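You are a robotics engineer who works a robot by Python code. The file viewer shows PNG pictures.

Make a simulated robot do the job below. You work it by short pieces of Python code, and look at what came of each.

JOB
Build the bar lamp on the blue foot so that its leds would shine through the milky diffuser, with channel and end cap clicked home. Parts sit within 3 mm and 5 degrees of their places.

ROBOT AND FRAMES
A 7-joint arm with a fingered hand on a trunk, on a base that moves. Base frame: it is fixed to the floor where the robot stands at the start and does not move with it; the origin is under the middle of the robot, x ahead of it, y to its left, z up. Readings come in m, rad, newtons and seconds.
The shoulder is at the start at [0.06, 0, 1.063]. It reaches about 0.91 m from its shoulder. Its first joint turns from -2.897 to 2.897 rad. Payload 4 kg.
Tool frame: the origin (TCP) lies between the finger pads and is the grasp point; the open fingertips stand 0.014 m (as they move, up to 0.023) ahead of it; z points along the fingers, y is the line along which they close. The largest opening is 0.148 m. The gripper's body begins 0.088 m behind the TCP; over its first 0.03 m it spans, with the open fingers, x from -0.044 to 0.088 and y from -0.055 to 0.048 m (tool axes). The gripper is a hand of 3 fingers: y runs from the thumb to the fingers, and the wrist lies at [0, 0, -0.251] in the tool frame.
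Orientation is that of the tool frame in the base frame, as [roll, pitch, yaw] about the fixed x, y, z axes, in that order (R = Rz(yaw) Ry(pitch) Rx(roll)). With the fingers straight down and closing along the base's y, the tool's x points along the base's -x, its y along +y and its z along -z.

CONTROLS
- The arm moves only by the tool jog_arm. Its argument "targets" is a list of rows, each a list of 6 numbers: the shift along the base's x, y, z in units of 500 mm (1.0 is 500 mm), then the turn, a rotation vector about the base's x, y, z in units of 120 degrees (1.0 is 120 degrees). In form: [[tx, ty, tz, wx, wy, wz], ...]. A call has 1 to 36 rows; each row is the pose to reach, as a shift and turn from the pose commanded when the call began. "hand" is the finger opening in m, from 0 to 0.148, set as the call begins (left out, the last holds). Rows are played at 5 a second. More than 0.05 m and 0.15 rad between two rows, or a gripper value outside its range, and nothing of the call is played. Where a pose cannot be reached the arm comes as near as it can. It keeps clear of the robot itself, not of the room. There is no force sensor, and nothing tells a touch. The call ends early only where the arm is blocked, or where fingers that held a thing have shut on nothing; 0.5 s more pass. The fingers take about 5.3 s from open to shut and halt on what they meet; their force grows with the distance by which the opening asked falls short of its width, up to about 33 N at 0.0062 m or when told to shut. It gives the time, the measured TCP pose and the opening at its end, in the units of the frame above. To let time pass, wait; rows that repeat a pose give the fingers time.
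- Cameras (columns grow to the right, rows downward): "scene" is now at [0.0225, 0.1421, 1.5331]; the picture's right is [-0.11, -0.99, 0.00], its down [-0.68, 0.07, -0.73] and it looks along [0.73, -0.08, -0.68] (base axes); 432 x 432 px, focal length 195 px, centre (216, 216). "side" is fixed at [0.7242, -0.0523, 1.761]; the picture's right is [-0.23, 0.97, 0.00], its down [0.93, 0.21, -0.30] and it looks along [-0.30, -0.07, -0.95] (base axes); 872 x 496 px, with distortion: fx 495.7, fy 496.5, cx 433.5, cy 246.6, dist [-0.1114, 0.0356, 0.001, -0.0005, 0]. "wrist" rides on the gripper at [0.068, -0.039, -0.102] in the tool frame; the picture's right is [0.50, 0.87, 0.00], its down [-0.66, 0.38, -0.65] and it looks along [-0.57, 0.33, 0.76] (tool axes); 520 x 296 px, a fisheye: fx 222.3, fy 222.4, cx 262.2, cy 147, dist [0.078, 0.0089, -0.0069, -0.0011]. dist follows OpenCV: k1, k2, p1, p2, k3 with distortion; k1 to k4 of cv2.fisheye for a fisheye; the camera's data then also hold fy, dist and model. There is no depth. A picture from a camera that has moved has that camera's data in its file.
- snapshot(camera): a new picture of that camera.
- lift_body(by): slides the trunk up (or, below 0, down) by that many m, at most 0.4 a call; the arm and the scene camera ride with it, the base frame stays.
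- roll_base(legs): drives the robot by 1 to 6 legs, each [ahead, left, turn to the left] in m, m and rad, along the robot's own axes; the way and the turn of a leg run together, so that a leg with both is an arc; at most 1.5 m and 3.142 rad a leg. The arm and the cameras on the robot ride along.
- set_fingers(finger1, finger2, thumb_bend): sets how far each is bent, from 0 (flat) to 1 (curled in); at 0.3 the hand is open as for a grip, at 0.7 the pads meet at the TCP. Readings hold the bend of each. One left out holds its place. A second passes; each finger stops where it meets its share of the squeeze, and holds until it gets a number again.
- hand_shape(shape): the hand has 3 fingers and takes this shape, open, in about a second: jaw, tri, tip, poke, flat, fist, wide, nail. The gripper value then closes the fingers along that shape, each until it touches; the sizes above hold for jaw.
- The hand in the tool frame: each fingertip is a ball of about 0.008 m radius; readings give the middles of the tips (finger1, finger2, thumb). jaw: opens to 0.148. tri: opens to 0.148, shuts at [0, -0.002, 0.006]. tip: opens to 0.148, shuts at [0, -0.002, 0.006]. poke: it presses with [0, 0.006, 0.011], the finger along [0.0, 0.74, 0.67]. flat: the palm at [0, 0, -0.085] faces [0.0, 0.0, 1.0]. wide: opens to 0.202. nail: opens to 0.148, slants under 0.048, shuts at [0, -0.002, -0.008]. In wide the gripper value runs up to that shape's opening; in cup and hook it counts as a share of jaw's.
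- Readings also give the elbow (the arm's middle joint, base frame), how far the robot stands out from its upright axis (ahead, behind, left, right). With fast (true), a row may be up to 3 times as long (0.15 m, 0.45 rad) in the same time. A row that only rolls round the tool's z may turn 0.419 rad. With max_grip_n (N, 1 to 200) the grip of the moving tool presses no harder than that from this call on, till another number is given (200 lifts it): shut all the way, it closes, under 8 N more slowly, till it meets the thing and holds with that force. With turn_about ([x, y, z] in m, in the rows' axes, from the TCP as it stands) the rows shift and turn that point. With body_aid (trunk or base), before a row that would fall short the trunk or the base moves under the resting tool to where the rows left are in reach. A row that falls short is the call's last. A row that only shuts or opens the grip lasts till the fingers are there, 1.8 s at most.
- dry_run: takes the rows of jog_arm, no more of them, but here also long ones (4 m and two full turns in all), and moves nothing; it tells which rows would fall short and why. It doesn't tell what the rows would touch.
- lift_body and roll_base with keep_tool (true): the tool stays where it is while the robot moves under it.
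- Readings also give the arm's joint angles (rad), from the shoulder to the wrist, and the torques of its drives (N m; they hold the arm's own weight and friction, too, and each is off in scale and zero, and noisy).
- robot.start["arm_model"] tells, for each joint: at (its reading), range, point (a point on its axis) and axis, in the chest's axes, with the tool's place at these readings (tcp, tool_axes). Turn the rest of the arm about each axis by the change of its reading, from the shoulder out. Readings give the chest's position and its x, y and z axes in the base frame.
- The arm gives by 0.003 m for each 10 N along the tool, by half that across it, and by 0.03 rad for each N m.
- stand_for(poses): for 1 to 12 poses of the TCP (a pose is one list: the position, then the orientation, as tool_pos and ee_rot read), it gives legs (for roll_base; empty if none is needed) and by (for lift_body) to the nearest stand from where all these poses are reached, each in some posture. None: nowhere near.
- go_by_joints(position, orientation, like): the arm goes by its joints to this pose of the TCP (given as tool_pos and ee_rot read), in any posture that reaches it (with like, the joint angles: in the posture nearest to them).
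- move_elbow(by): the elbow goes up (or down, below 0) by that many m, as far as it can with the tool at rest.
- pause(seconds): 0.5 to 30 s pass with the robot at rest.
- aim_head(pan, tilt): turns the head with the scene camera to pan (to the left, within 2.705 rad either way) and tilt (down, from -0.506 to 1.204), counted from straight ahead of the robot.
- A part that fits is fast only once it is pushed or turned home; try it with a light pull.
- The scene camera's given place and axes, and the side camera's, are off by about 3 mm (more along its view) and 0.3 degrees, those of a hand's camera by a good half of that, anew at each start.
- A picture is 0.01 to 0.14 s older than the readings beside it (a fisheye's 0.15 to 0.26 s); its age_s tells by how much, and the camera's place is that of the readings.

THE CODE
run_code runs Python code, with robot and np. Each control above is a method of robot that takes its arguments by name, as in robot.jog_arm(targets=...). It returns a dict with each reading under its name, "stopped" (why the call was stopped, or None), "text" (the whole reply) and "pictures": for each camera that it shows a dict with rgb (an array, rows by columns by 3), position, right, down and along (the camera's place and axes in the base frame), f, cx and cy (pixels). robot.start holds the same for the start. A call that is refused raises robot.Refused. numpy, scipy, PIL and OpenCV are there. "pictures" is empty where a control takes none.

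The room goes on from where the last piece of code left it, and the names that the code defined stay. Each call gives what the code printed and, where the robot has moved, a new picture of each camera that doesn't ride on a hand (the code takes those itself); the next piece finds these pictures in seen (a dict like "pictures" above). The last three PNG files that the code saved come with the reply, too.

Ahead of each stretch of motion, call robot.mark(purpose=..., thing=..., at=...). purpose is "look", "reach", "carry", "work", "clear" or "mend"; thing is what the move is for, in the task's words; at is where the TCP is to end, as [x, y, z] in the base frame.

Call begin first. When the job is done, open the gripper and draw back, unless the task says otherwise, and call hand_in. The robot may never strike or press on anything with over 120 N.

Request:
begin()

```text
The code runs in /workdir/runs/start0.
time: 0.0
tool_pos: [0.234, -0.2412, 1.0593]
ee_rot: [3.141, 0.0, 3.14]
finger_gap: 0.148
shape: jaw
bend: [0.3, 0.3, 0.3]
fingertips: [[0.0707, 0.0417, 0.0058], [-0.0711, 0.041, 0.0055], [-0.0002, -0.0823, 0.0059]]
joint angles: [0.187, -0.202, -0.665, 2.119, -0.134, 1.187, -2.363]
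joint torques: [-0.25, -3.16, 0.99, -6.19, 0.01, -0.01, 0.01]
elbow: [0.0158, -0.0157, 1.3961]
trunk travel left (down, up): [-0.498, 0.092]
robot x, y, heading: [0.0001, -0.0003, -0.0]
stands out: [0.316, 0.285, 0.327, 0.332]
chest position: [0.0004, -0.0003, 1.0622]
chest axes: [[1.0, 0.0, 0.0], [0.0, 1.0, 0.0], [0.0, 0.0, 1.0]]
head pan, tilt: [-0.106, 0.747]
at 0 s; pictures: scene, side
```

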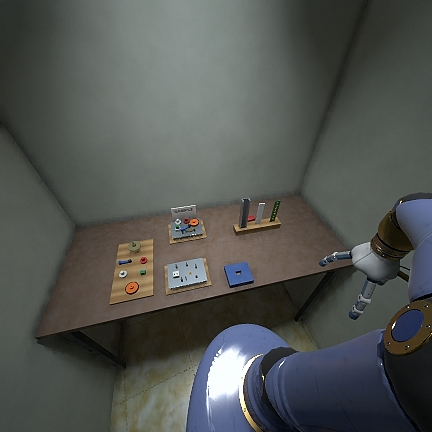

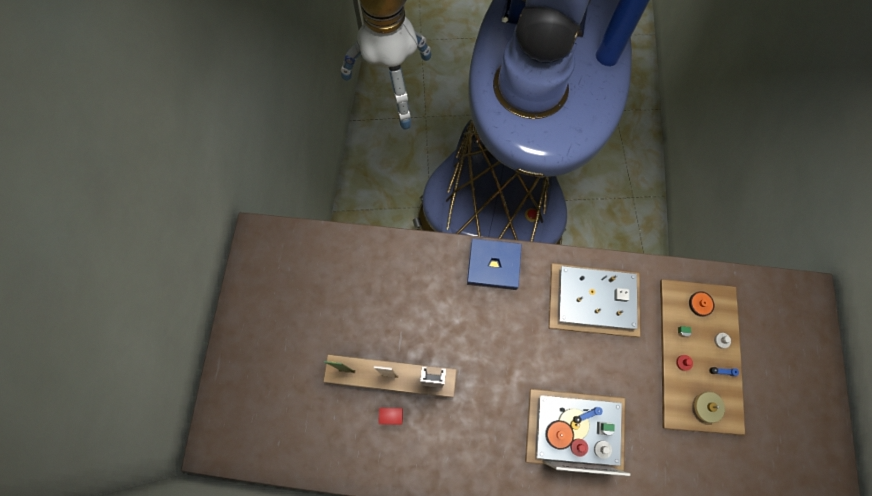

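```python
from PIL import Image
import cv2
print(robot.start.keys())
for k,v in robot.start.items():
    if k not in ('pictures','text'): print(k,v)
P=robot.start['pictures']
for k,v in P.items():
    print(k,{a:b for a,b in v.items() if a!='rgb'})
def crop(p,box,s,name):
    im=Image.fromarray(p['rgb'] if isinstance(p,dict) else p).crop(box)
    im=im.resize((int(im.width*s),int(im.height*s)),Image.BICUBIC)
    im.save(name)
crop(P['side'],(310,335,470,435),7,'a.png')
crop(P['side'],(455,225,535,305),10,'b.png')
crop(P['scene'],(215,185,295,295),9,'c.png')
```

```text
dict_keys(['stopped', 'text', 'time', 'tool_pos', 'ee_rot', 'finger_gap', 'shape', 'bend', 'fingertips', 'joint angles', 'joint torques', 'elbow', 'trunk travel left (down, up)', 'robot x, y, heading', 'stands out', 'chest position', 'chest axes', 'head pan, tilt', 'pictures', 'arm_model'])
stopped None
time 0.0
tool_pos [0.234, -0.2412, 1.0593]
ee_rot [3.141, 0.0, 3.14]
finger_gap 0.148
shape jaw
bend [0.3, 0.3, 0.3]
fingertips [[0.0707, 0.0417, 0.0058], [-0.0711, 0.041, 0.0055], [-0.0002, -0.0823, 0.0059]]
joint angles [0.187, -0.202, -0.665, 2.119, -0.134, 1.187, -2.363]
joint torques [-0.25, -3.16, 0.99, -6.19, 0.01, -0.01, 0.01]
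elbow [0.0158, -0.0157, 1.3961]
trunk travel left (down, up) [-0.498, 0.092]
robot x, y, heading [0.0001, -0.0003, -0.0]
stands out [0.316, 0.285, 0.327, 0.332]
chest position [0.0004, -0.0003, 1.0622]
chest axes [[1.0, 0.0, 0.0], [0.0, 1.0, 0.0], [0.0, 0.0, 1.0]]
head pan, tilt [-0.106, 0.747]
arm_model {'at': [0.18762, -0.20333, -0.6648, 2.11918, -0.13474, 1.18647, -2.3623], 'range': [[-2.86234, 2.86234], [-1.46608, 2.05949], [-2.56563, 2.56563], [0.03491, 2.56563], [-2.86234, 2.86234], [-2.00713, 2.00713], [-3.00197, 3.00197]], 'point': [[0.06, 0.0, -0.1617], [0.06, 0.0, 0.0002], [0.04, 0.0038, 0.0991], [0.0167, -0.0147, 0.3357], [0.0902, -0.0961, 0.3304], [0.2334, -0.2411, 0.2479], [0.2334, -0.2411, 0.1779]], 'axis': [[0.0, 0.0, -1.0], [0.1865, 0.9825, 0.0], [-0.1983, 0.0376, 0.9794], [0.7404, 0.6605, 0.1246], [0.6514, -0.6596, -0.375], [0.7115, 0.7027, 0.0001], [0.0, 0.0, -1.0]], 'slides': [False, False, False, False, False, False, False], 'tcp': [0.2335, -0.2411, -0.0027], 'tool_axes': [[-1.0, 0.0, 0.0], [0.0, 1.0, 0.0], [0.0, 0.0, -1.0]]}
scene {'position': array([0.0225, 0.1421, 1.5331]), 'right': array([-0.1064, -0.9943,  0.    ]), 'down': array([-0.6758,  0.0723, -0.7335]), 'along': array([ 0.7293, -0.0781, -0.6797]), 'f': 195.4, 'cx': 216.0, 'cy': 216.0, 'age_s': 0.048}
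wrist {'position': array([ 0.1656, -0.2809,  1.1617]), 'right': array([-0.4998,  0.8661,  0.0013]), 'down': array([0.655 , 0.377 , 0.6548]), 'along': array([ 0.5667,  0.328 , -0.7558]), 'f': 222.3, 'cx': 262.2, 'cy': 147.0, 'fy': 222.4, 'dist': array([ 0.078 ,  0.0089, -0.0069, -0.0011]), 'model': 'fisheye', 'age_s': 0.192}
side {'position': array([ 0.7242, -0.0523,  1.761 ]), 'right': array([-0.2257,  0.9742,  0.    ]), 'down': array([ 0.9279,  0.215 , -0.3047]), 'along': array([-0.2968, -0.0688, -0.9525]), 'f': 495.7, 'cx': 433.5, 'cy': 246.6, 'fy': 496.5, 'dist': array([-0.1114,  0.0356,  0.001 , -0.0005,  0.    ]), 'model': 'radial', 'age_s': 0.094}
at 0 s; pictures: a.png, b.png, c.png
```

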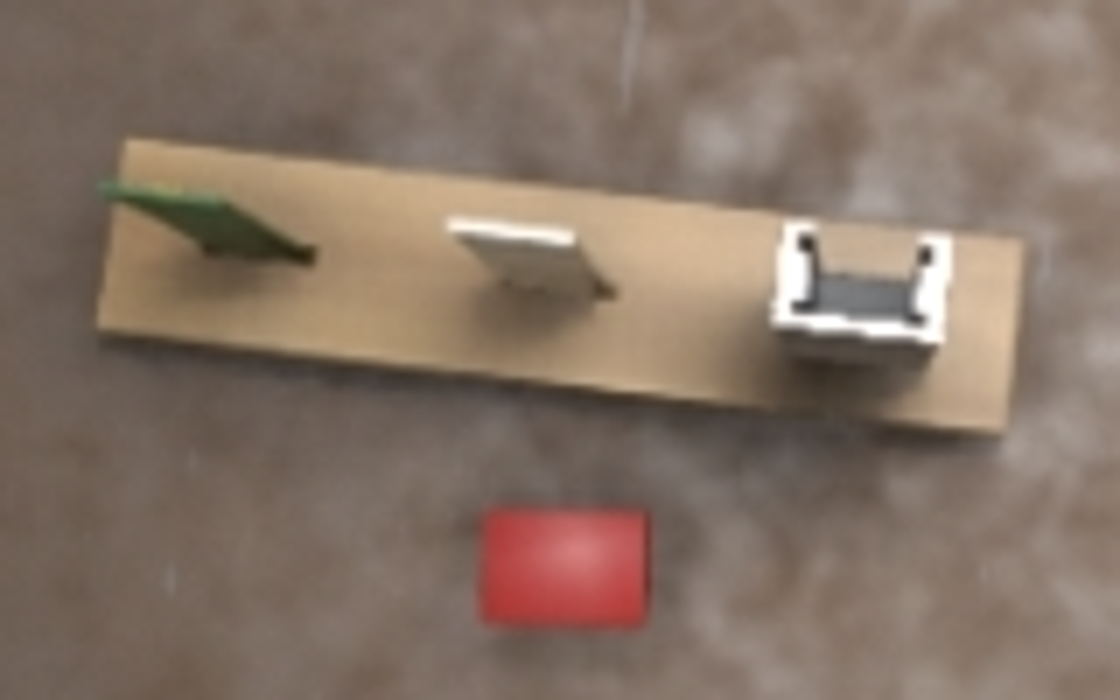

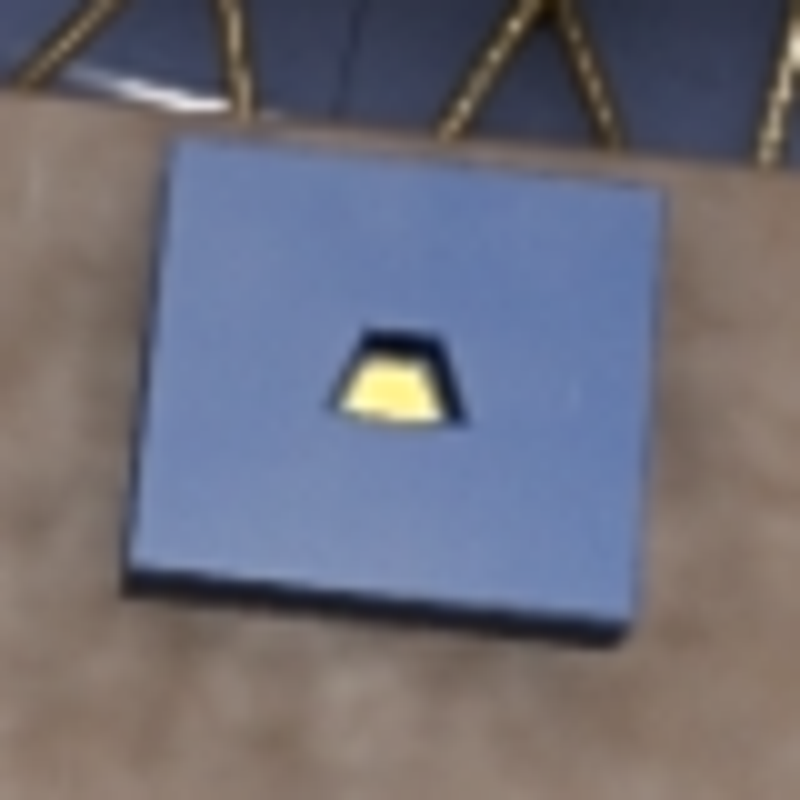

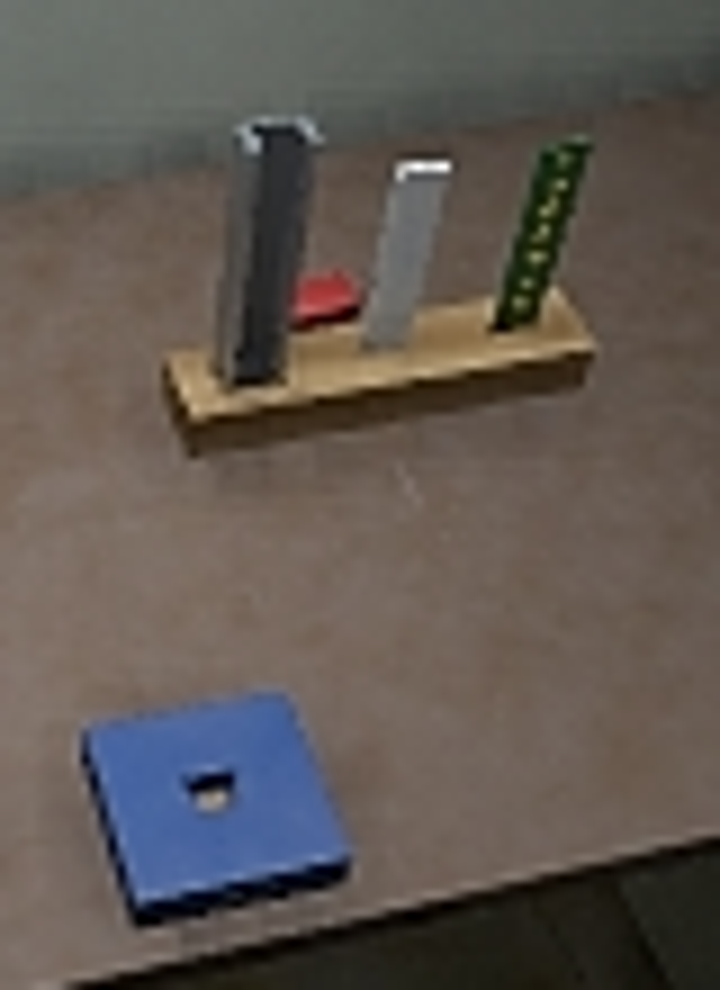

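```python
from scipy.spatial.transform import Rotation as Rot
from scipy.optimize import least_squares
def Kof(p): return np.array([[p['f'],0,p['cx']],[0,p.get('fy',p['f']),p['cy']],[0,0,1.]])
def Rof(p):
    M=np.array([p['right'],p['down'],p['along']]).T
    u,s,vt=np.linalg.svd(M); return u@vt
def ray(p,uv):
    uv=np.array(uv,float).reshape(-1,1,2)
    m=p.get('model')
    if m=='fisheye': n=cv2.fisheye.undistortPoints(uv,Kof(p),np.array(p['dist'],float))
    elif m=='radial': n=cv2.undistortPoints(uv,Kof(p),np.array(p['dist'],float))
    else: n=cv2.undistortPoints(uv,Kof(p),None)
    n=n.reshape(-1,2); d=np.c_[n,np.ones(len(n))]@Rof(p).T
    return d/np.linalg.norm(d,axis=1)[:,None]
def proj(p,X):
    X=np.array(X,float).reshape(-1,3); c=(X-p['position'])@Rof(p)
    m=p.get('model')
    if m=='fisheye':
        r=np.hypot(c[:,0],c[:,1]); th=np.arctan2(r,c[:,2]); k=p['dist']
        td=th*(1+k[0]*th**2+k[1]*th**4+k[2]*th**6+k[3]*th**8)
        return np.c_[p['f']*td*c[:,0]/(r+1e-12)+p['cx'],p['fy']*td*c[:,1]/(r+1e-12)+p['cy']]
    return cv2.projectPoints(c.reshape(-1,1,3),np.zeros(3),np.zeros(3),Kof(p),np.array(p['dist'],float) if m=='radial' else None)[0].reshape(-1,2)
def onz(p,uv,z):
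    d=ray(p,uv); t=(z-p['position'][2])/d[:,2]; return p['position']+d*t[:,None]
def tri(obs):
    A=np.zeros((3,3));b=np.zeros(3)
    for p,uv in obs:
        d=ray(p,uv)[0];M=np.eye(3)-np.outer(d,d);A+=M;b+=M@p['position']
    X=np.linalg.solve(A,b)
    return X,[np.round(proj(p,X)[0]-uv,2) for p,uv in obs]
def snap(cam,n=1):
    L=[]
    for i in range(n):
        r=robot.snapshot(camera=cam); p=r['pictures'][cam]; L.append(p['rgb'].astype(float))
    p=dict(p); p['rgbf']=np.mean(L,0); p['rgb']=np.clip(p['rgbf']+.5,0,255).astype(np.uint8)
    p['sd']=np.std(L,0).mean(); p['read']={k:v for k,v in r.items() if k!='pictures'}
    return p
S0=snap('side',6);C0=snap('scene',6);W0=snap('wrist',6)
print(S0['sd'],C0['sd'],W0['sd'],S0['read'])
crop(W0,(0,0,520,296),2.5,'a.png')
crop(S0,(410,355,460,400),20,'b.png')
crop(C0,(228,190,288,240),16,'c.png')
```

```text
0.6769543550059703 0.6609610746788616 1.532851590903643 {'stopped': None, 'text': 'taken', 'taken': ''}
at 0 s; pictures: a.png, b.png, c.png
```

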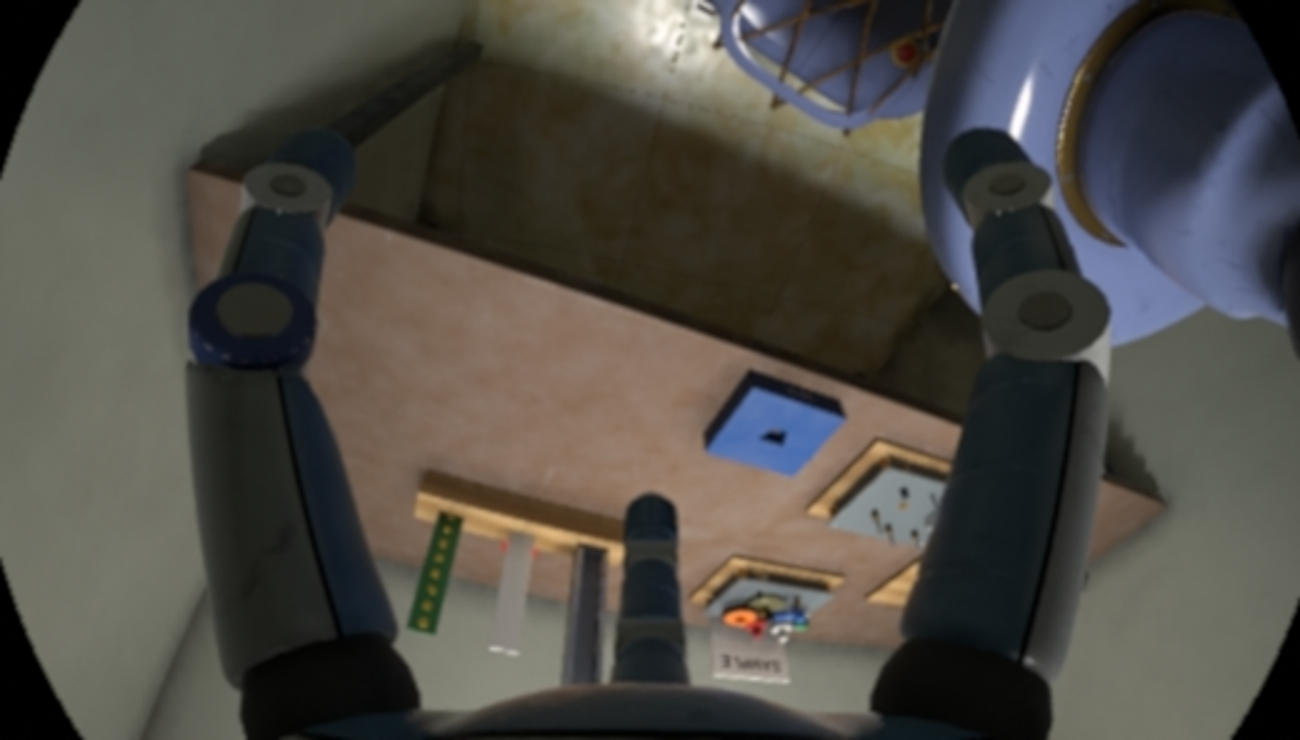

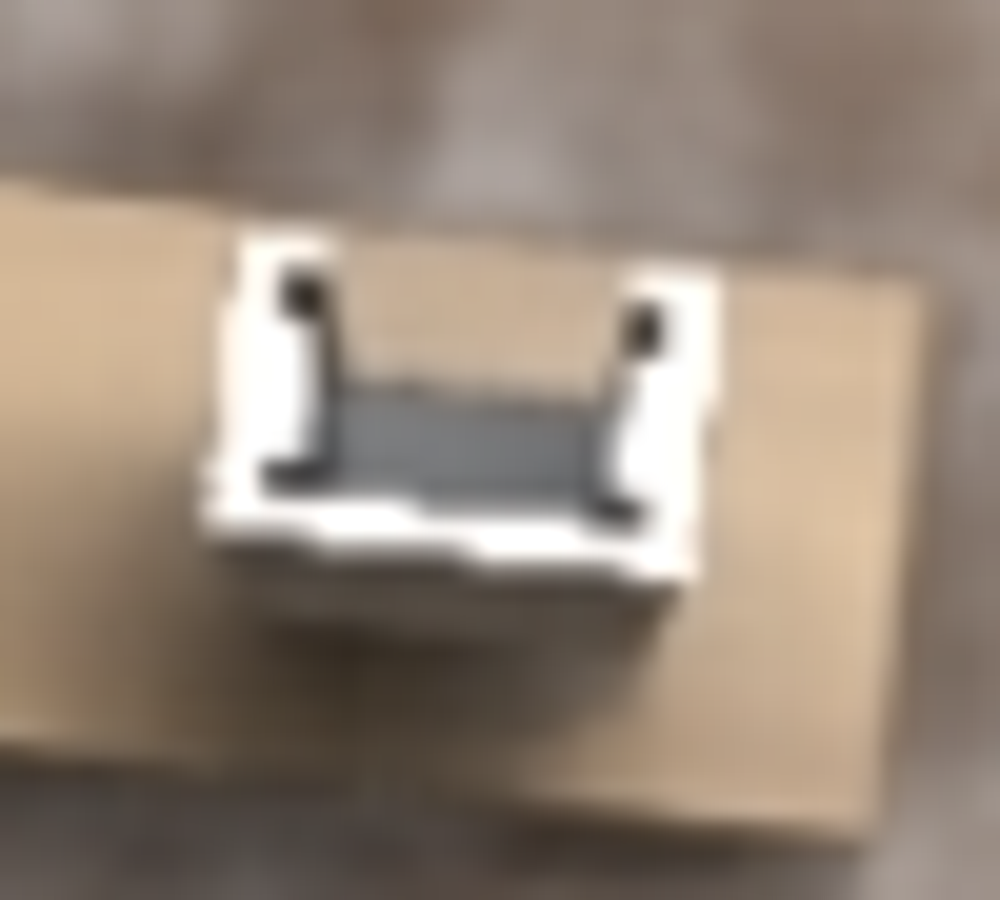

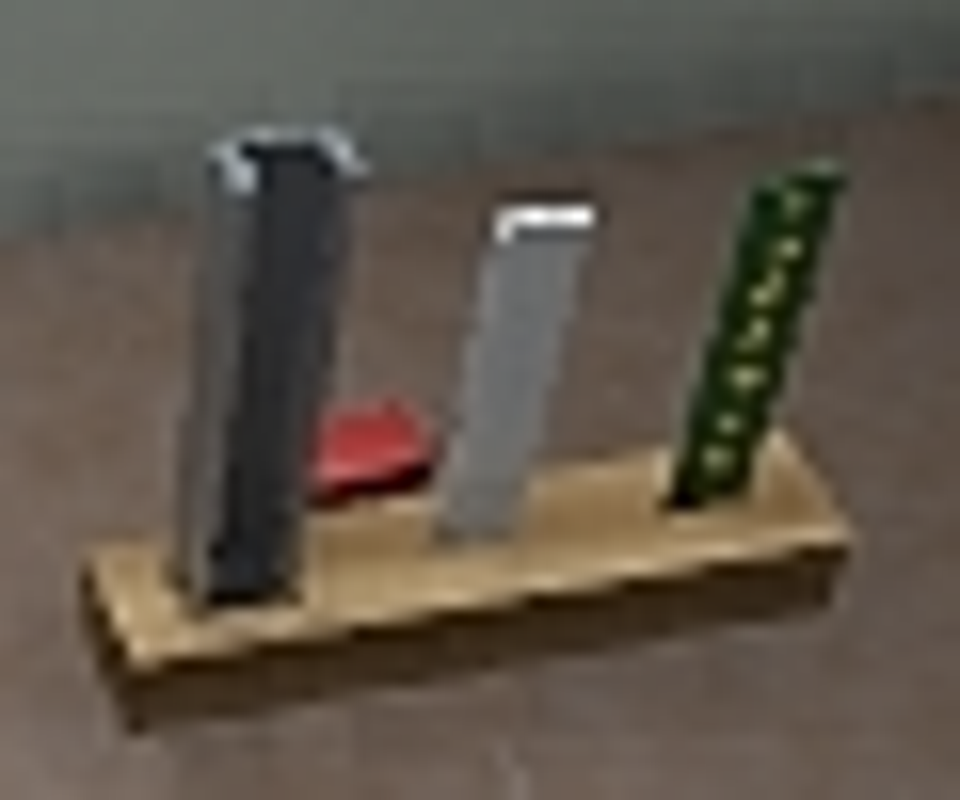

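```python
np.set_printoptions(precision=4,suppress=True,linewidth=160)
def cp(o,s,xy): return np.array(o)+np.array(xy)/s-0.5
fs=[cp((455,225),10,q) for q in [(175,138),(665,187),(634,622),(130,567)]]
fc=[cp((215,185),9,q) for q in [(352,857),(135,907),(83,730),(286,690)]]
fw=[cp((0,0),2.5,q) for q in [(750,388),(846,420),(795,476),(706,447)]]
for a,b,c in zip(fs,fc,fw): print('foot',tri([(S0,a),(C0,b)]),tri([(S0,a),(C0,b),(W0,c)]))
rs=[cp((310,335),7,q) for q in [(126,138),(1025,240),(1004,436),(98,330)]]
rc=[cp((228,190),16,q) for q in [(855,535),(140,668),(85,555),(780,430)]]
for a,b in zip(rs,rc): print('rack',tri([(S0,a),(C0,b)]))
cs=[cp((410,355),20,q) for q in [(238,230),(722,272),(698,582),(203,530)]]
cc=[cp((228,190),16,q) for q in [(368,168),(232,195),(212,148),(338,128)]]
for a,b in zip(cs,cc): print('chan',tri([(S0,a),(C0,b)]))
print('diff',tri([(S0,cp((310,335),7,(449,225))),(C0,cp((228,190),16,(597,212)))]),tri([(S0,cp((310,335),7,(573,238))),(C0,cp((228,190),16,(497,222)))]))
print('led',tri([(S0,cp((310,335),7,(100,188))),(C0,cp((228,190),16,(845,168)))]),tri([(S0,cp((310,335),7,(222,202))),(C0,cp((228,190),16,(755,180)))]))
for a,b in [((484,510),(436,450)),((648,510),(305,485)),((480,624),(400,397))]:
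    print('cap',tri([(S0,cp((310,335),7,a)),(C0,cp((228,190),16,b))]))
print('table',tri([(S0,(238,212)),(W0,(76,67))]),tri([(S0,(833,273)),(C0,(36,337))]),tri([(S0,(183,471)),(C0,(301,193))]))
```

```text
foot (array([ 0.3986, -0.0482,  0.8252]), [array([0.37, 0.22]), array([0.22, 0.03])]) (array([ 0.3998, -0.0503,  0.8209]), [array([-0.93,  1.23]), array([0.52, 0.25]), array([1.64, 0.45])])
foot (array([0.3861, 0.0497, 0.8241]), [array([0.5 , 0.25]), array([0.28, 0.04])]) (array([0.387 , 0.0489, 0.822 ]), [array([-0.13,  0.88]), array([0.42, 0.08]), array([0.86, 0.09])])
foot (array([0.4751, 0.0596, 0.8243]), [array([0.71, 0.34]), array([0.36, 0.06])]) (array([0.4753, 0.0593, 0.8219]), [array([0.33, 0.68]), array([0.41, 0.33]), array([0.22, 0.39])])
foot (array([ 0.4865, -0.0386,  0.8248]), [array([0.5 , 0.28]), array([0.26, 0.03])]) (array([ 0.4868, -0.0401,  0.8186]), [array([-0.48,  1.01]), array([0.43, 0.77]), array([0.49, 1.16])])
rack (array([ 0.6839, -0.2609,  0.8361]), [array([0.91, 0.61]), array([ 0.42, -0.  ])])
rack (array([ 0.6546, -0.0254,  0.8329]), [array([0.41, 0.22]), array([0.17, 0.02])])
rack (array([ 0.7048, -0.0186,  0.8318]), [array([1.11, 0.59]), array([0.44, 0.06])])
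rack (array([ 0.7334, -0.2538,  0.8364]), [array([1.12, 0.73]), array([ 0.49, -0.  ])])
chan (array([ 0.6754, -0.0808,  1.0046]), [array([0.9 , 0.52]), array([0.36, 0.02])])
chan (array([ 0.6703, -0.0436,  1.0022]), [array([1.67, 0.91]), array([0.66, 0.06])])
chan (array([ 0.6926, -0.0414,  1.0014]), [array([1.  , 0.55]), array([0.38, 0.04])])
chan (array([ 0.6973, -0.0781,  1.0019]), [array([1.05, 0.6 ]), array([0.41, 0.03])])
diff (array([ 0.6911, -0.1551,  0.9703]), [array([0.62, 0.39]), array([0.26, 0.  ])]) (array([ 0.6879, -0.1261,  0.9717]), [array([1.3 , 0.79]), array([0.53, 0.02])])
led (array([ 0.702 , -0.2328,  0.9714]), [array([1.04, 0.69]), array([ 0.44, -0.02])]) (array([ 0.6985, -0.2048,  0.972 ]), [array([1.15, 0.75]), array([ 0.49, -0.01])])
cap (array([ 0.7539, -0.1463,  0.8188]), [array([1.08, 0.65]), array([0.44, 0.03])])
cap (array([ 0.7447, -0.1025,  0.8156]), [array([2.2 , 1.26]), array([0.88, 0.07])])
cap (array([ 0.7818, -0.1406,  0.8179]), [array([0.88, 0.53]), array([0.35, 0.02])])
table (array([ 0.4418, -0.5457,  0.7964]), [array([-0.44, -0.25]), array([0.5 , 0.13])]) (array([0.2887, 0.7199, 0.7976]), [array([-2.32, -0.07]), array([-1.51, -0.16])]) (array([ 0.9478, -0.4782,  0.813 ]), [array([-3.82, -2.69]), array([-1.49,  0.12])])
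at 0 s; pictures: none, as the robot has not moved
```

```python
print('chest tip',tri([(S0,(540,176)),(C0,(243,324))]), onz(S0,(540,176),0.85))
print('table edge',onz(S0,[(238,212),(420,231),(560,245),(833,273)],0.80))
print('base',onz(S0,[(422,205),(566,215)],0.15))
def Rtool(yaw):  # yaw = direction of tool y in base
    y=np.array([np.cos(yaw),np.sin(yaw),0]);z=np.array([0,0,-1.]);return np.c_[np.cross(y,z),y,z]
def rpy(R): return list(Rot.from_matrix(R).as_euler('xyz'))
o=rpy(Rtool(np.radians(7)))
poses=[[0.69,-0.06,0.99]+o,[0.69,-0.06,1.06]+o,[0.70,-0.22,0.96]+o,[0.70,-0.22,1.06]+o,[0.764,-0.12,0.81]+o,[0.764,-0.12,0.95]+o,[0.437,0.005,0.98]+o,[0.437,0.005,1.18]+o]
print(robot.stand_for(poses=poses))
crop(S0,(325,0,445,140),7,'a.png')
crop(C0,(310,220,420,330),9,'b.png')
crop(S0,(410,0,670,260),4,'c.png')
```

```text
chest tip (array([0.2407, 0.0456, 0.8526]), [array([-6.07, -3.53]), array([-4.43, -0.96])]) [[0.2443 0.0594 0.85  ]]
table edge [[ 0.4432 -0.5427  0.8   ]
 [ 0.3982 -0.1563  0.8   ]
 [ 0.3627  0.1305  0.8   ]
 [ 0.2888  0.7233  0.8   ]]
base [[ 0.0822 -0.2425  0.15  ]
 [ 0.0035  0.2588  0.15  ]]
{'stopped': None, 'text': 'legs: [[0.15, -0.075, 0.0]]\nby: 0.0', 'legs': [[0.15, -0.075, 0.0]], 'by': 0.0, 'pictures': {}}
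at 0 s; pictures: scene, side, a.png, b.png, c.png
```

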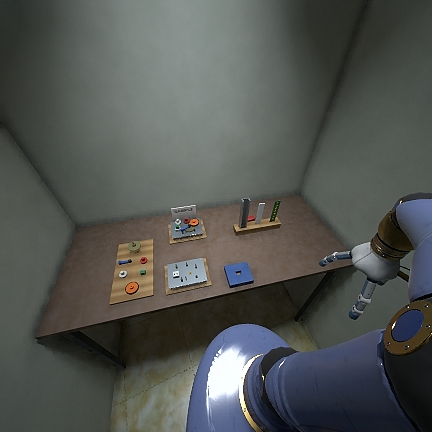

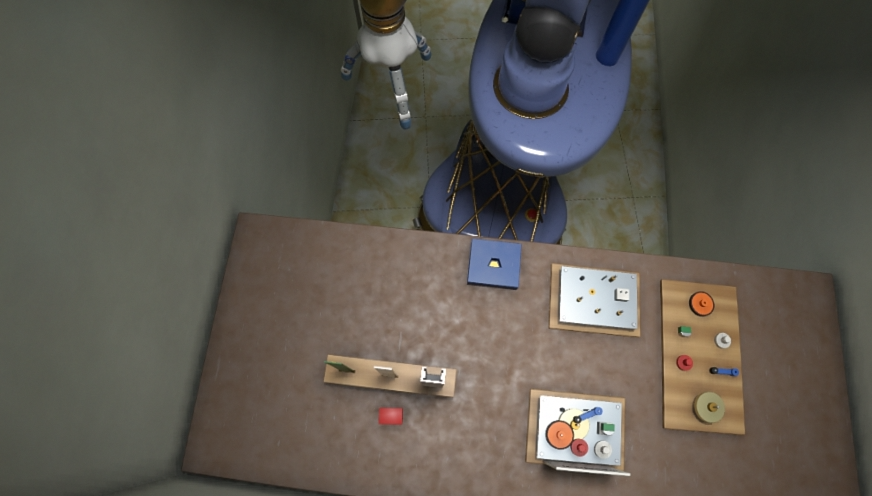

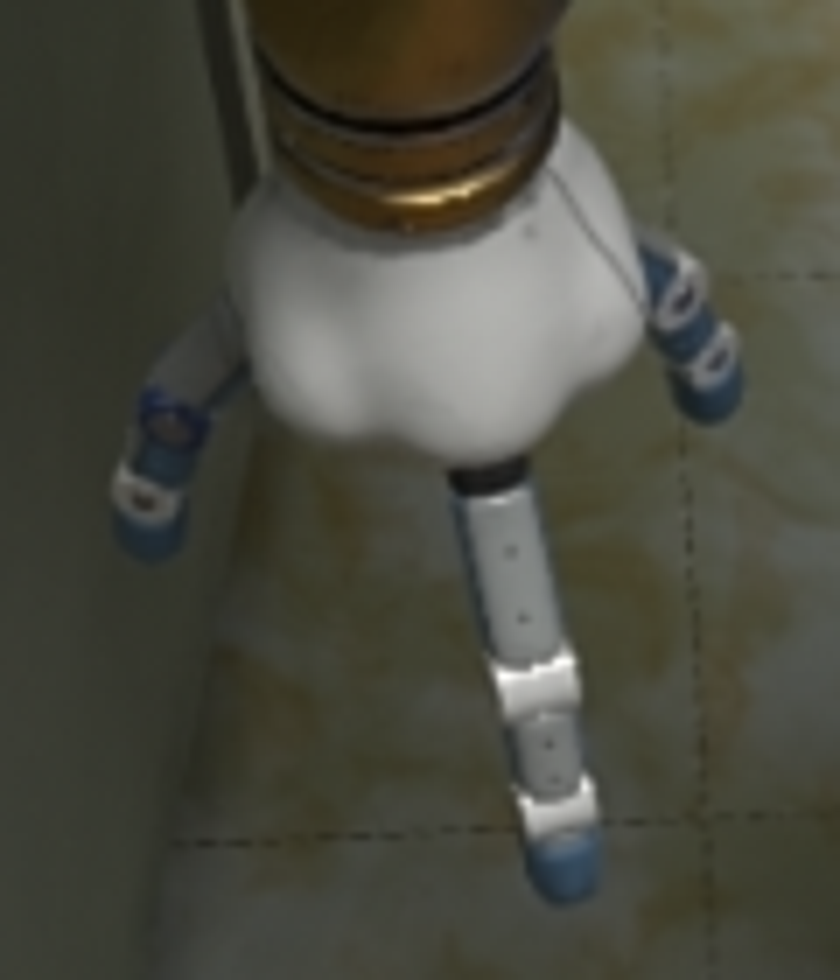

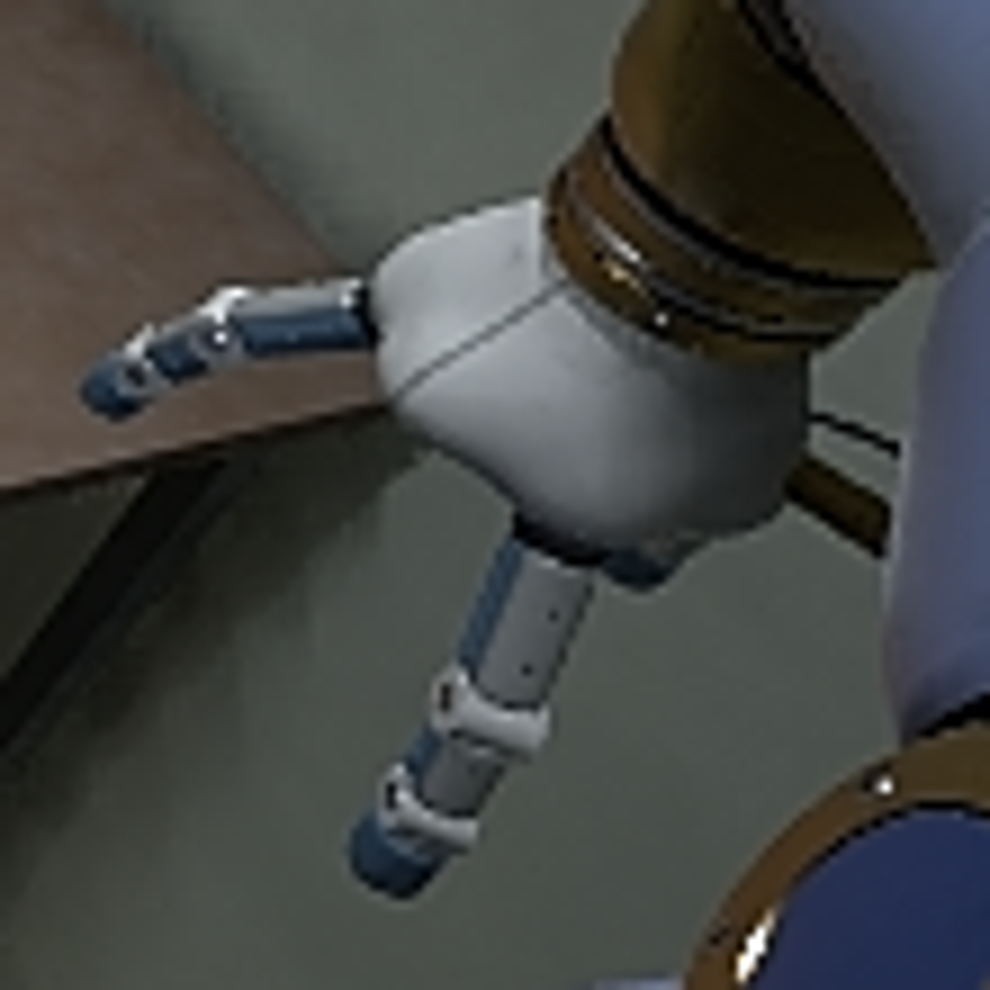

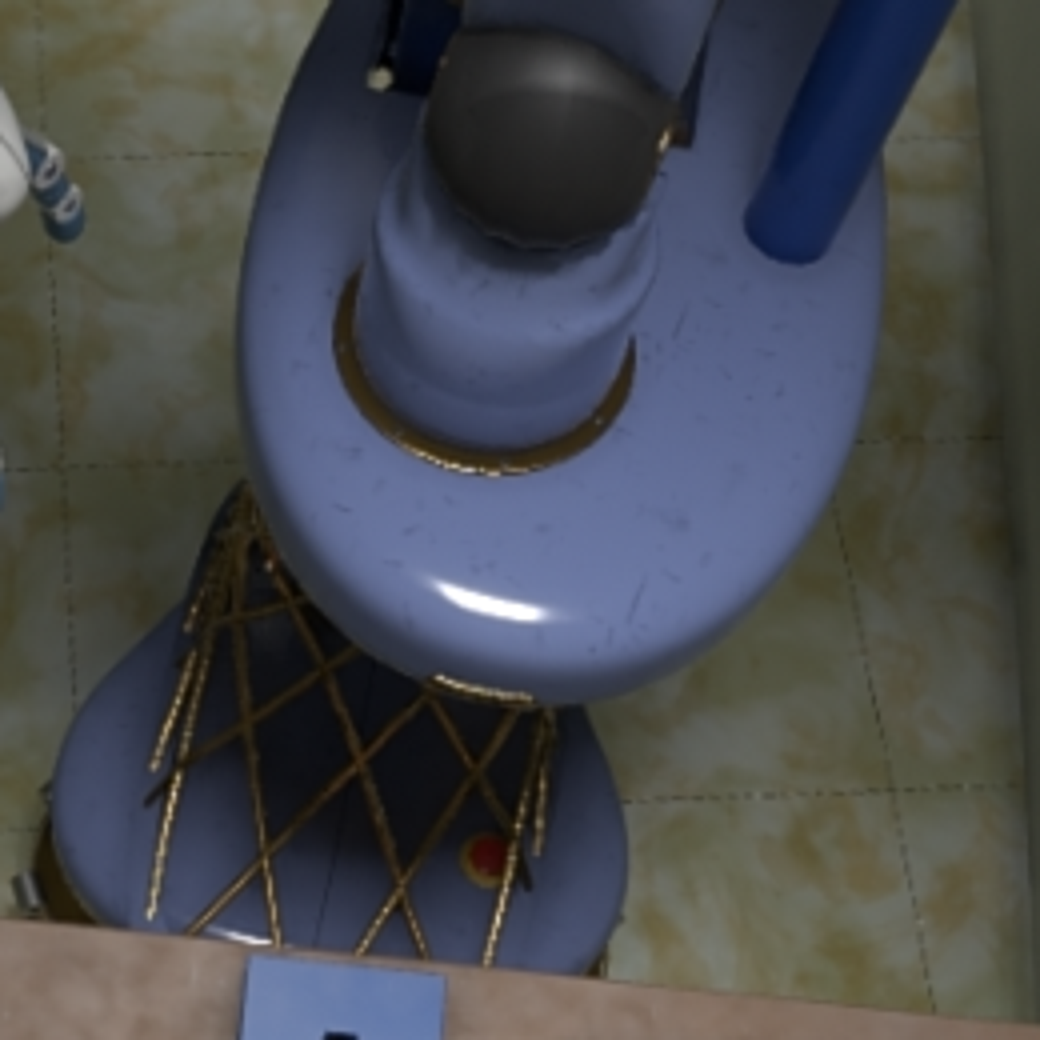

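```python
def show(r):
    print({k:r[k] for k in ('stopped','time','tool_pos','ee_rot','finger_gap','bend','fingertips','joint angles','joint torques','robot x, y, heading','chest position') if k in r})
robot.mark(purpose='reach',thing='channel',at=[0.324,-0.321,1.059])
r=robot.roll_base(legs=[[0.09,-0.08,0.0]]); show(r); last=r
S1=snap('side',6);C1=snap('scene',6);W1=snap('wrist',8)
print(W1['position'],C1['position'])
crop(W1,(0,0,520,296),2.5,'a.png')
```

```text
{'stopped': None, 'time': 1.5, 'tool_pos': [0.3253, -0.3202, 1.0601], 'ee_rot': [3.141, 0.0, 3.14], 'finger_gap': 0.148, 'bend': [0.3, 0.3, 0.3], 'fingertips': [[0.0707, 0.0417, 0.0058], [-0.0711, 0.041, 0.0055], [-0.0002, -0.0823, 0.0059]], 'joint angles': [0.187, -0.202, -0.665, 2.119, -0.134, 1.187, -2.363], 'joint torques': [-0.22, -2.94, 0.87, -6.32, 0.03, 0.04, -0.04], 'robot x, y, heading': [0.091, -0.0822, 0.001], 'chest position': [0.0923, -0.0797, 1.0625]}
[ 0.2591 -0.3609  1.1624] [0.1144 0.0626 1.5331]
at 1 s; pictures: scene, side, a.png
```

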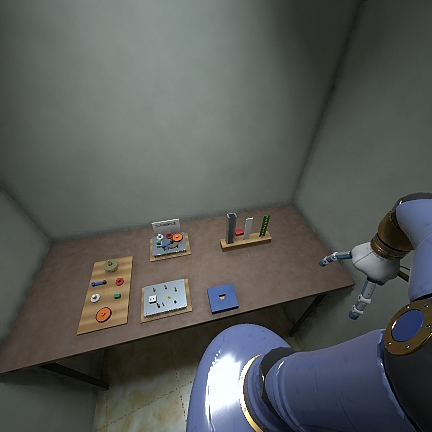

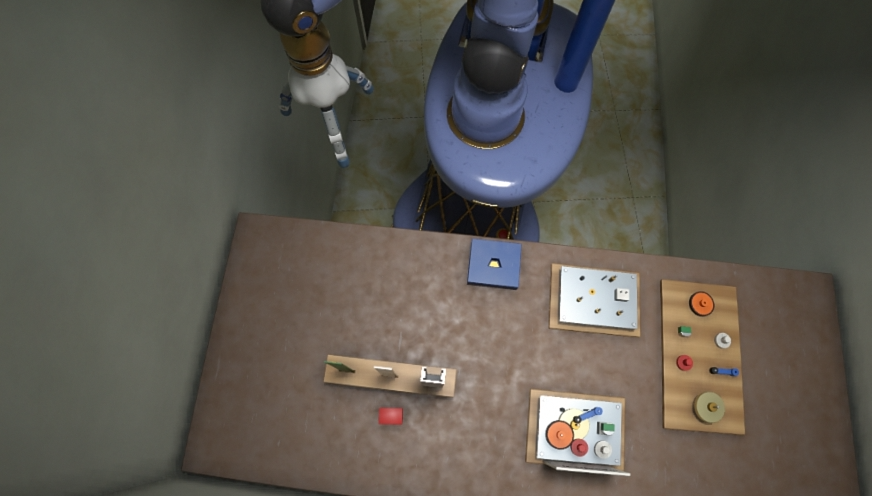

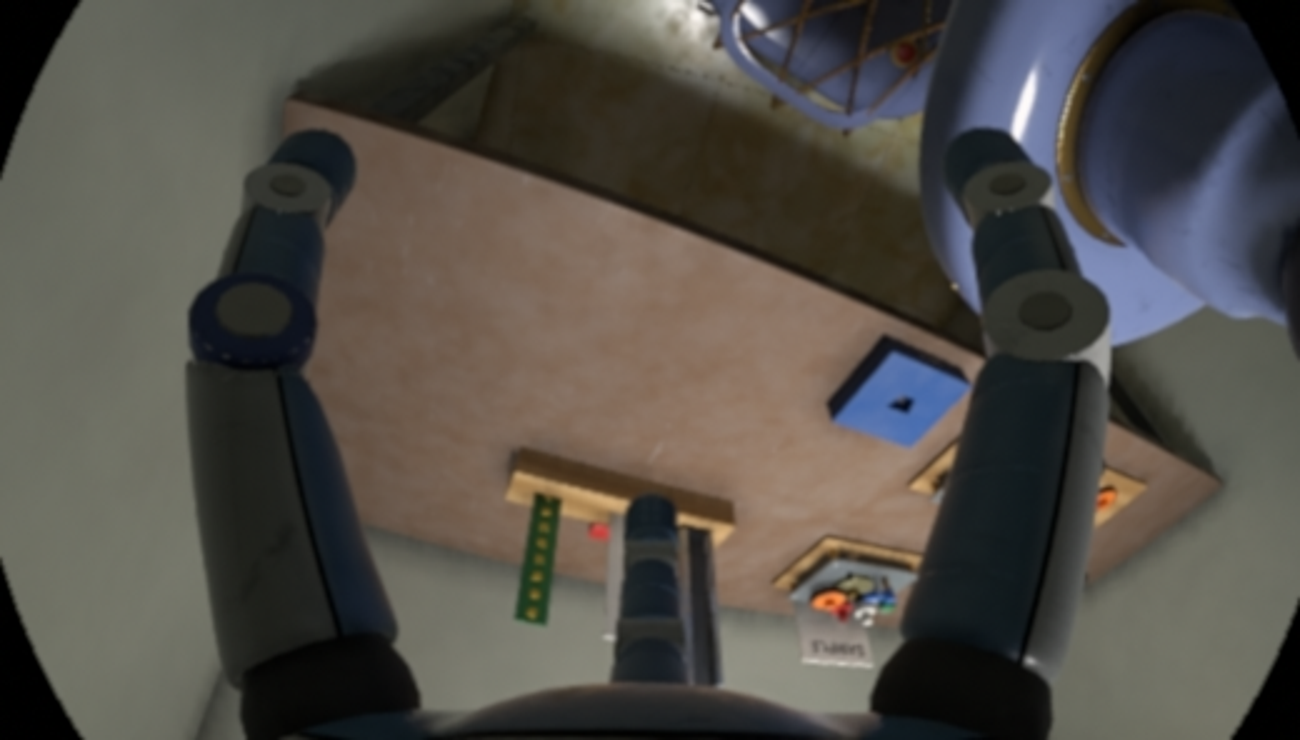

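```python
for W in (W0,W1): print({a:b for a,b in W.items() if a not in('rgb','rgbf')})
for W in (C0,C1): print({a:b for a,b in W.items() if a not in('rgb','rgbf')})
for W in (S0,S1): print({a:b for a,b in W.items() if a not in('rgb','rgbf')})
print(r['text'])
AM=robot.start['arm_model']
def fk(q,chest=None,axes=None):
    T=np.eye(4)
    for i in range(7):
        a=np.array(AM['axis'][i]);a=a/np.linalg.norm(a);p=np.array(AM['point'][i])
        Ri=Rot.from_rotvec(a*(q[i]-AM['at'][i])).as_matrix();Ti=np.eye(4);Ti[:3,:3]=Ri;Ti[:3,3]=p-Ri@p;T=T@Ti
    p=T[:3,:3]@AM['tcp']+T[:3,3];R=T[:3,:3]@np.array(AM['tool_axes']).T
    if chest is not None:
        A=np.array(axes).T;p=A@p+chest;R=A@R
    return p,R
print(fk(r['joint angles'],r['chest position'],r['chest axes']))
def Rr(r): return Rot.from_euler('xyz',r['ee_rot']).as_matrix()
CMD=[np.array(r['tool_pos']),Rr(r)]
def rows_of(poses):
    return [list((p-CMD[0])/0.5)+list(Rot.from_matrix(R@CMD[1].T).as_rotvec()/np.radians(120)) for p,R in poses]
R7=Rtool(np.radians(7))
for pts in ([[0.69,-0.06,1.06],[0.69,-0.06,0.99],[0.437,0.005,1.06],[0.437,0.005,0.97],[0.70,-0.22,1.03],[0.70,-0.22,0.96],[0.437,0.005,1.18],[0.764,-0.12,1.0],[0.764,-0.12,0.815]],):
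    print(robot.dry_run(targets=rows_of([(np.array(p),R7) for p in pts]))['text'])
```

```text
{'position': array([ 0.1656, -0.2809,  1.1617]), 'right': array([-0.4998,  0.8661,  0.0013]), 'down': array([0.655 , 0.377 , 0.6548]), 'along': array([ 0.5667,  0.328 , -0.7558]), 'f': 222.3, 'cx': 262.2, 'cy': 147.0, 'fy': 222.4, 'dist': array([ 0.078 ,  0.0089, -0.0069, -0.0011]), 'model': 'fisheye', 'age_s': 0.192, 'sd': np.float64(1.532851590903643), 'read': {'stopped': None, 'text': 'taken', 'taken': ''}}
{'position': array([ 0.2591, -0.3609,  1.1624]), 'right': array([-0.4998,  0.8661,  0.0008]), 'down': array([0.6552, 0.3775, 0.6543]), 'along': array([ 0.5665,  0.3276, -0.7562]), 'f': 222.3, 'cx': 262.2, 'cy': 147.0, 'fy': 222.4, 'dist': array([ 0.078 ,  0.0089, -0.0069, -0.0011]), 'model': 'fisheye', 'age_s': 0.193, 'sd': np.float64(3.031059087582453), 'read': {'stopped': None, 'text': 'taken', 'taken': ''}}
{'position': array([0.0225, 0.1421, 1.5331]), 'right': array([-0.1064, -0.9943,  0.    ]), 'down': array([-0.6758,  0.0723, -0.7335]), 'along': array([ 0.7293, -0.0781, -0.6797]), 'f': 195.4, 'cx': 216.0, 'cy': 216.0, 'age_s': 0.048, 'sd': np.float64(0.6609610746788616), 'read': {'stopped': None, 'text': 'taken', 'taken': ''}}
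{'position': array([0.1144, 0.0626, 1.5331]), 'right': array([-0.1064, -0.9943, -0.0002]), 'down': array([-0.6762,  0.0725, -0.7331]), 'along': array([ 0.729 , -0.0779, -0.6801]), 'f': 195.4, 'cx': 216.0, 'cy': 216.0, 'age_s': 0.049, 'sd': np.float64(0.6600840930541468), 'read': {'stopped': None, 'text': 'taken', 'taken': ''}}
{'position': array([ 0.7242, -0.0523,  1.761 ]), 'right': array([-0.2257,  0.9742,  0.    ]), 'down': array([ 0.9279,  0.215 , -0.3047]), 'along': array([-0.2968, -0.0688, -0.9525]), 'f': 495.7, 'cx': 433.5, 'cy': 246.6, 'fy': 496.5, 'dist': array([-0.1114,  0.0356,  0.001 , -0.0005,  0.    ]), 'model': 'radial', 'age_s': 0.094, 'sd': np.float64(0.6769543550059703), 'read': {'stopped': None, 'text': 'taken', 'taken': ''}}
{'position': array([ 0.7242, -0.0523,  1.761 ]), 'right': array([-0.2257,  0.9742,  0.    ]), 'down': array([ 0.9279,  0.215 , -0.3047]), 'along': array([-0.2968, -0.0688, -0.9525]), 'f': 495.7, 'cx': 433.5, 'cy': 246.6, 'fy': 496.5, 'dist': array([-0.1114,  0.0356,  0.001 , -0.0005,  0.    ]), 'model': 'radial', 'age_s': 0.094, 'sd': np.float64(0.6763940496247642), 'read': {'stopped': None, 'text': 'taken', 'taken': ''}}
time: 1.5
tool_pos: [0.3253, -0.3202, 1.0601]
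ee_rot: [3.141, 0.0, 3.14]
finger_gap: 0.148
shape: jaw
bend: [0.3, 0.3, 0.3]
fingertips: [[0.0707, 0.0417, 0.0058], [-0.0711, 0.041, 0.0055], [-0.0002, -0.0823, 0.0059]]
joint angles: [0.187, -0.202, -0.665, 2.119, -0.134, 1.187, -2.363]
joint torques: [-0.22, -2.94, 0.87, -6.32, 0.03, 0.04, -0.04]
elbow: [0.108, -0.0948, 1.4]
trunk travel left (down, up): [-0.498, 0.092]
robot x, y, heading: [0.091, -0.0822, 0.001]
stands out: [0.316, 0.347, 0.326, 0.332]
chest position: [0.0923, -0.0797, 1.0625]
chest axes: [[1.0, 0.0, -0.0003], [0.0, 1.0, 0.0003], [0.0003, -0.0003, 1.0]]
head pan, tilt: [-0.106, 0.747]
(array([ 0.326 , -0.3206,  1.0594]), array([[-1.    , -0.0008, -0.0014],
       [-0.0008,  1.    ,  0.0013],
       [ 0.0014,  0.0013, -1.    ]]))
every row is in reach
fingertips at the last pose, as now bent (base frame): [[0.795, -0.045, 0.809], [0.813, -0.185, 0.809], [0.682, -0.13, 0.809]]
at 1 s; pictures: scene, side
```

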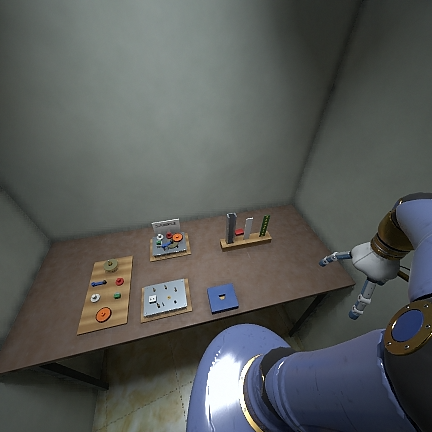

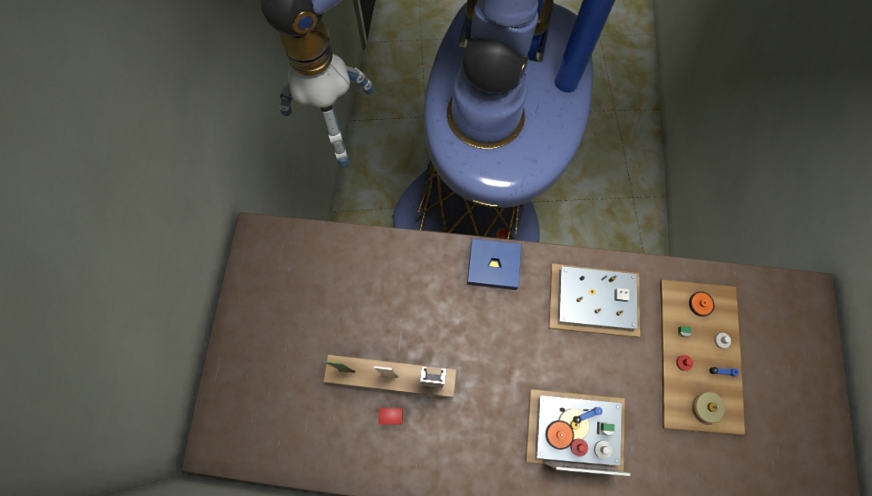

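```python
from scipy.spatial.transform import Slerp
import time
LOG=[]
def ease(n):
    t=np.arange(1,n+1)/n; return 0.5-0.5*np.cos(np.pi*t)
def rounded(pts,rad):
    pts=[np.array(p,float) for p in pts]; out=[pts[0]]
    for i in range(1,len(pts)-1):
        a,b,c=pts[i-1],pts[i],pts[i+1]; rr=rad[i-1] if np.ndim(rad) else rad
        la,lc=np.linalg.norm(a-b),np.linalg.norm(c-b)
        p0=b+(a-b)/la*min(rr,la*(1 if i==1 else .5)); p1=b+(c-b)/lc*min(rr,lc*(1 if i==len(pts)-2 else .5))
        for t in np.linspace(0,1,20): out.append((1-t)**2*p0+2*t*(1-t)*b+t*t*p1)
    out.append(pts[-1]); return np.array(out)
def plan(pts,R=None,n=8,rad=0.03,rwin=(0,1)):
    if R is None: R=CMD[1]
    Pp=rounded([CMD[0]]+list(pts),rad); s=np.r_[0,np.cumsum(np.linalg.norm(np.diff(Pp,axis=0),axis=1)+1e-12)]; s/=s[-1]
    sl=Slerp([0,1],Rot.from_matrix([CMD[1],R])); out=[]
    for u in ease(n):
        out.append((np.array([np.interp(u,s,Pp[:,k]) for k in range(3)]),sl(np.clip((u-rwin[0])/(rwin[1]-rwin[0]),0,1)).as_matrix()))
    return out
def play(poses,**kw):
    global last
    r=robot.jog_arm(targets=[[float(x) for x in row] for row in rows_of(poses)],**kw); last=r
    if r['stopped'] is None: CMD[0],CMD[1]=poses[-1][0].copy(),poses[-1][1].copy()
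    else: print('STOPPED',r['text']); CMD[0],CMD[1]=np.array(r['tool_pos']),Rr(r)
    LOG.append((CMD[0].copy(),CMD[1].copy(),{k:v for k,v in r.items() if k!='pictures'}))
    pf,Rf=fk(r['joint angles'],r['chest position'],r['chest axes'])
    print('t',r['time'],'cmd',CMD[0],'meas-cmd mm',(np.array(r['tool_pos'])-CMD[0])*1e3,'fk-cmd',(pf-CMD[0])*1e3,'rot err mrad',Rot.from_matrix(Rr(r)@CMD[1].T).as_rotvec()*1e3)
    print('  gap',r['finger_gap'],'tips',r['fingertips'],'bend',r['bend'],'\n  q',r['joint angles'],'tau',r['joint torques'],'chest',r['chest position'])
    return r
V={}
def look(name,n=10):
    snap('wrist',2)
    V[name]=dict(W=snap('wrist',n),S=snap('side',4),C=snap('scene',4),cmd=(CMD[0].copy(),CMD[1].copy()),r={k:v for k,v in last.items() if k!='pictures'})
    W=V[name]['W']; print('  sd',W['sd'],'cam in cmd tool',(W['position']-CMD[0])@CMD[1])
    return V[name]
CMD[0]=np.array([0.326,-0.3206,1.0598]); CMD[1]=Rtool(np.radians(90))
R67=Rtool(np.radians(67))
robot.mark(purpose='reach',thing='channel',at=[0.678,-0.0617,1.045])
r=play(plan([[0.678,-0.0617,1.045]],R67,n=17),hand=0.06)
v=look('ch_hover')
crop(v['W'],(0,0,520,296),2.5,'a.png')
```

```text
t 5.3 cmd [ 0.678  -0.0617  1.045 ] meas-cmd mm [-1.   1.   0.3] fk-cmd [-0.9088  2.0939 -0.1732] rot err mrad [-2.3875  1.0108  1.8331]
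  gap 0.0591 tips [[0.0328, 0.0197, 0.0058], [-0.0332, 0.0195, 0.0064], [0.0005, -0.038, 0.0063]] bend [0.54, 0.54, 0.54] 
  q [-0.182, 0.541, -0.23, 1.269, 0.119, 1.344, -1.215] tau [-0.16, -16.18, -0.78, -6.16, 0.07, -0.06, -0.05] chest [0.0916, -0.0782, 1.0623]
  sd 3.9735941031480655 cam in cmd tool [ 0.0682 -0.0397 -0.1027]
at 5 s; pictures: scene, side, a.png
```

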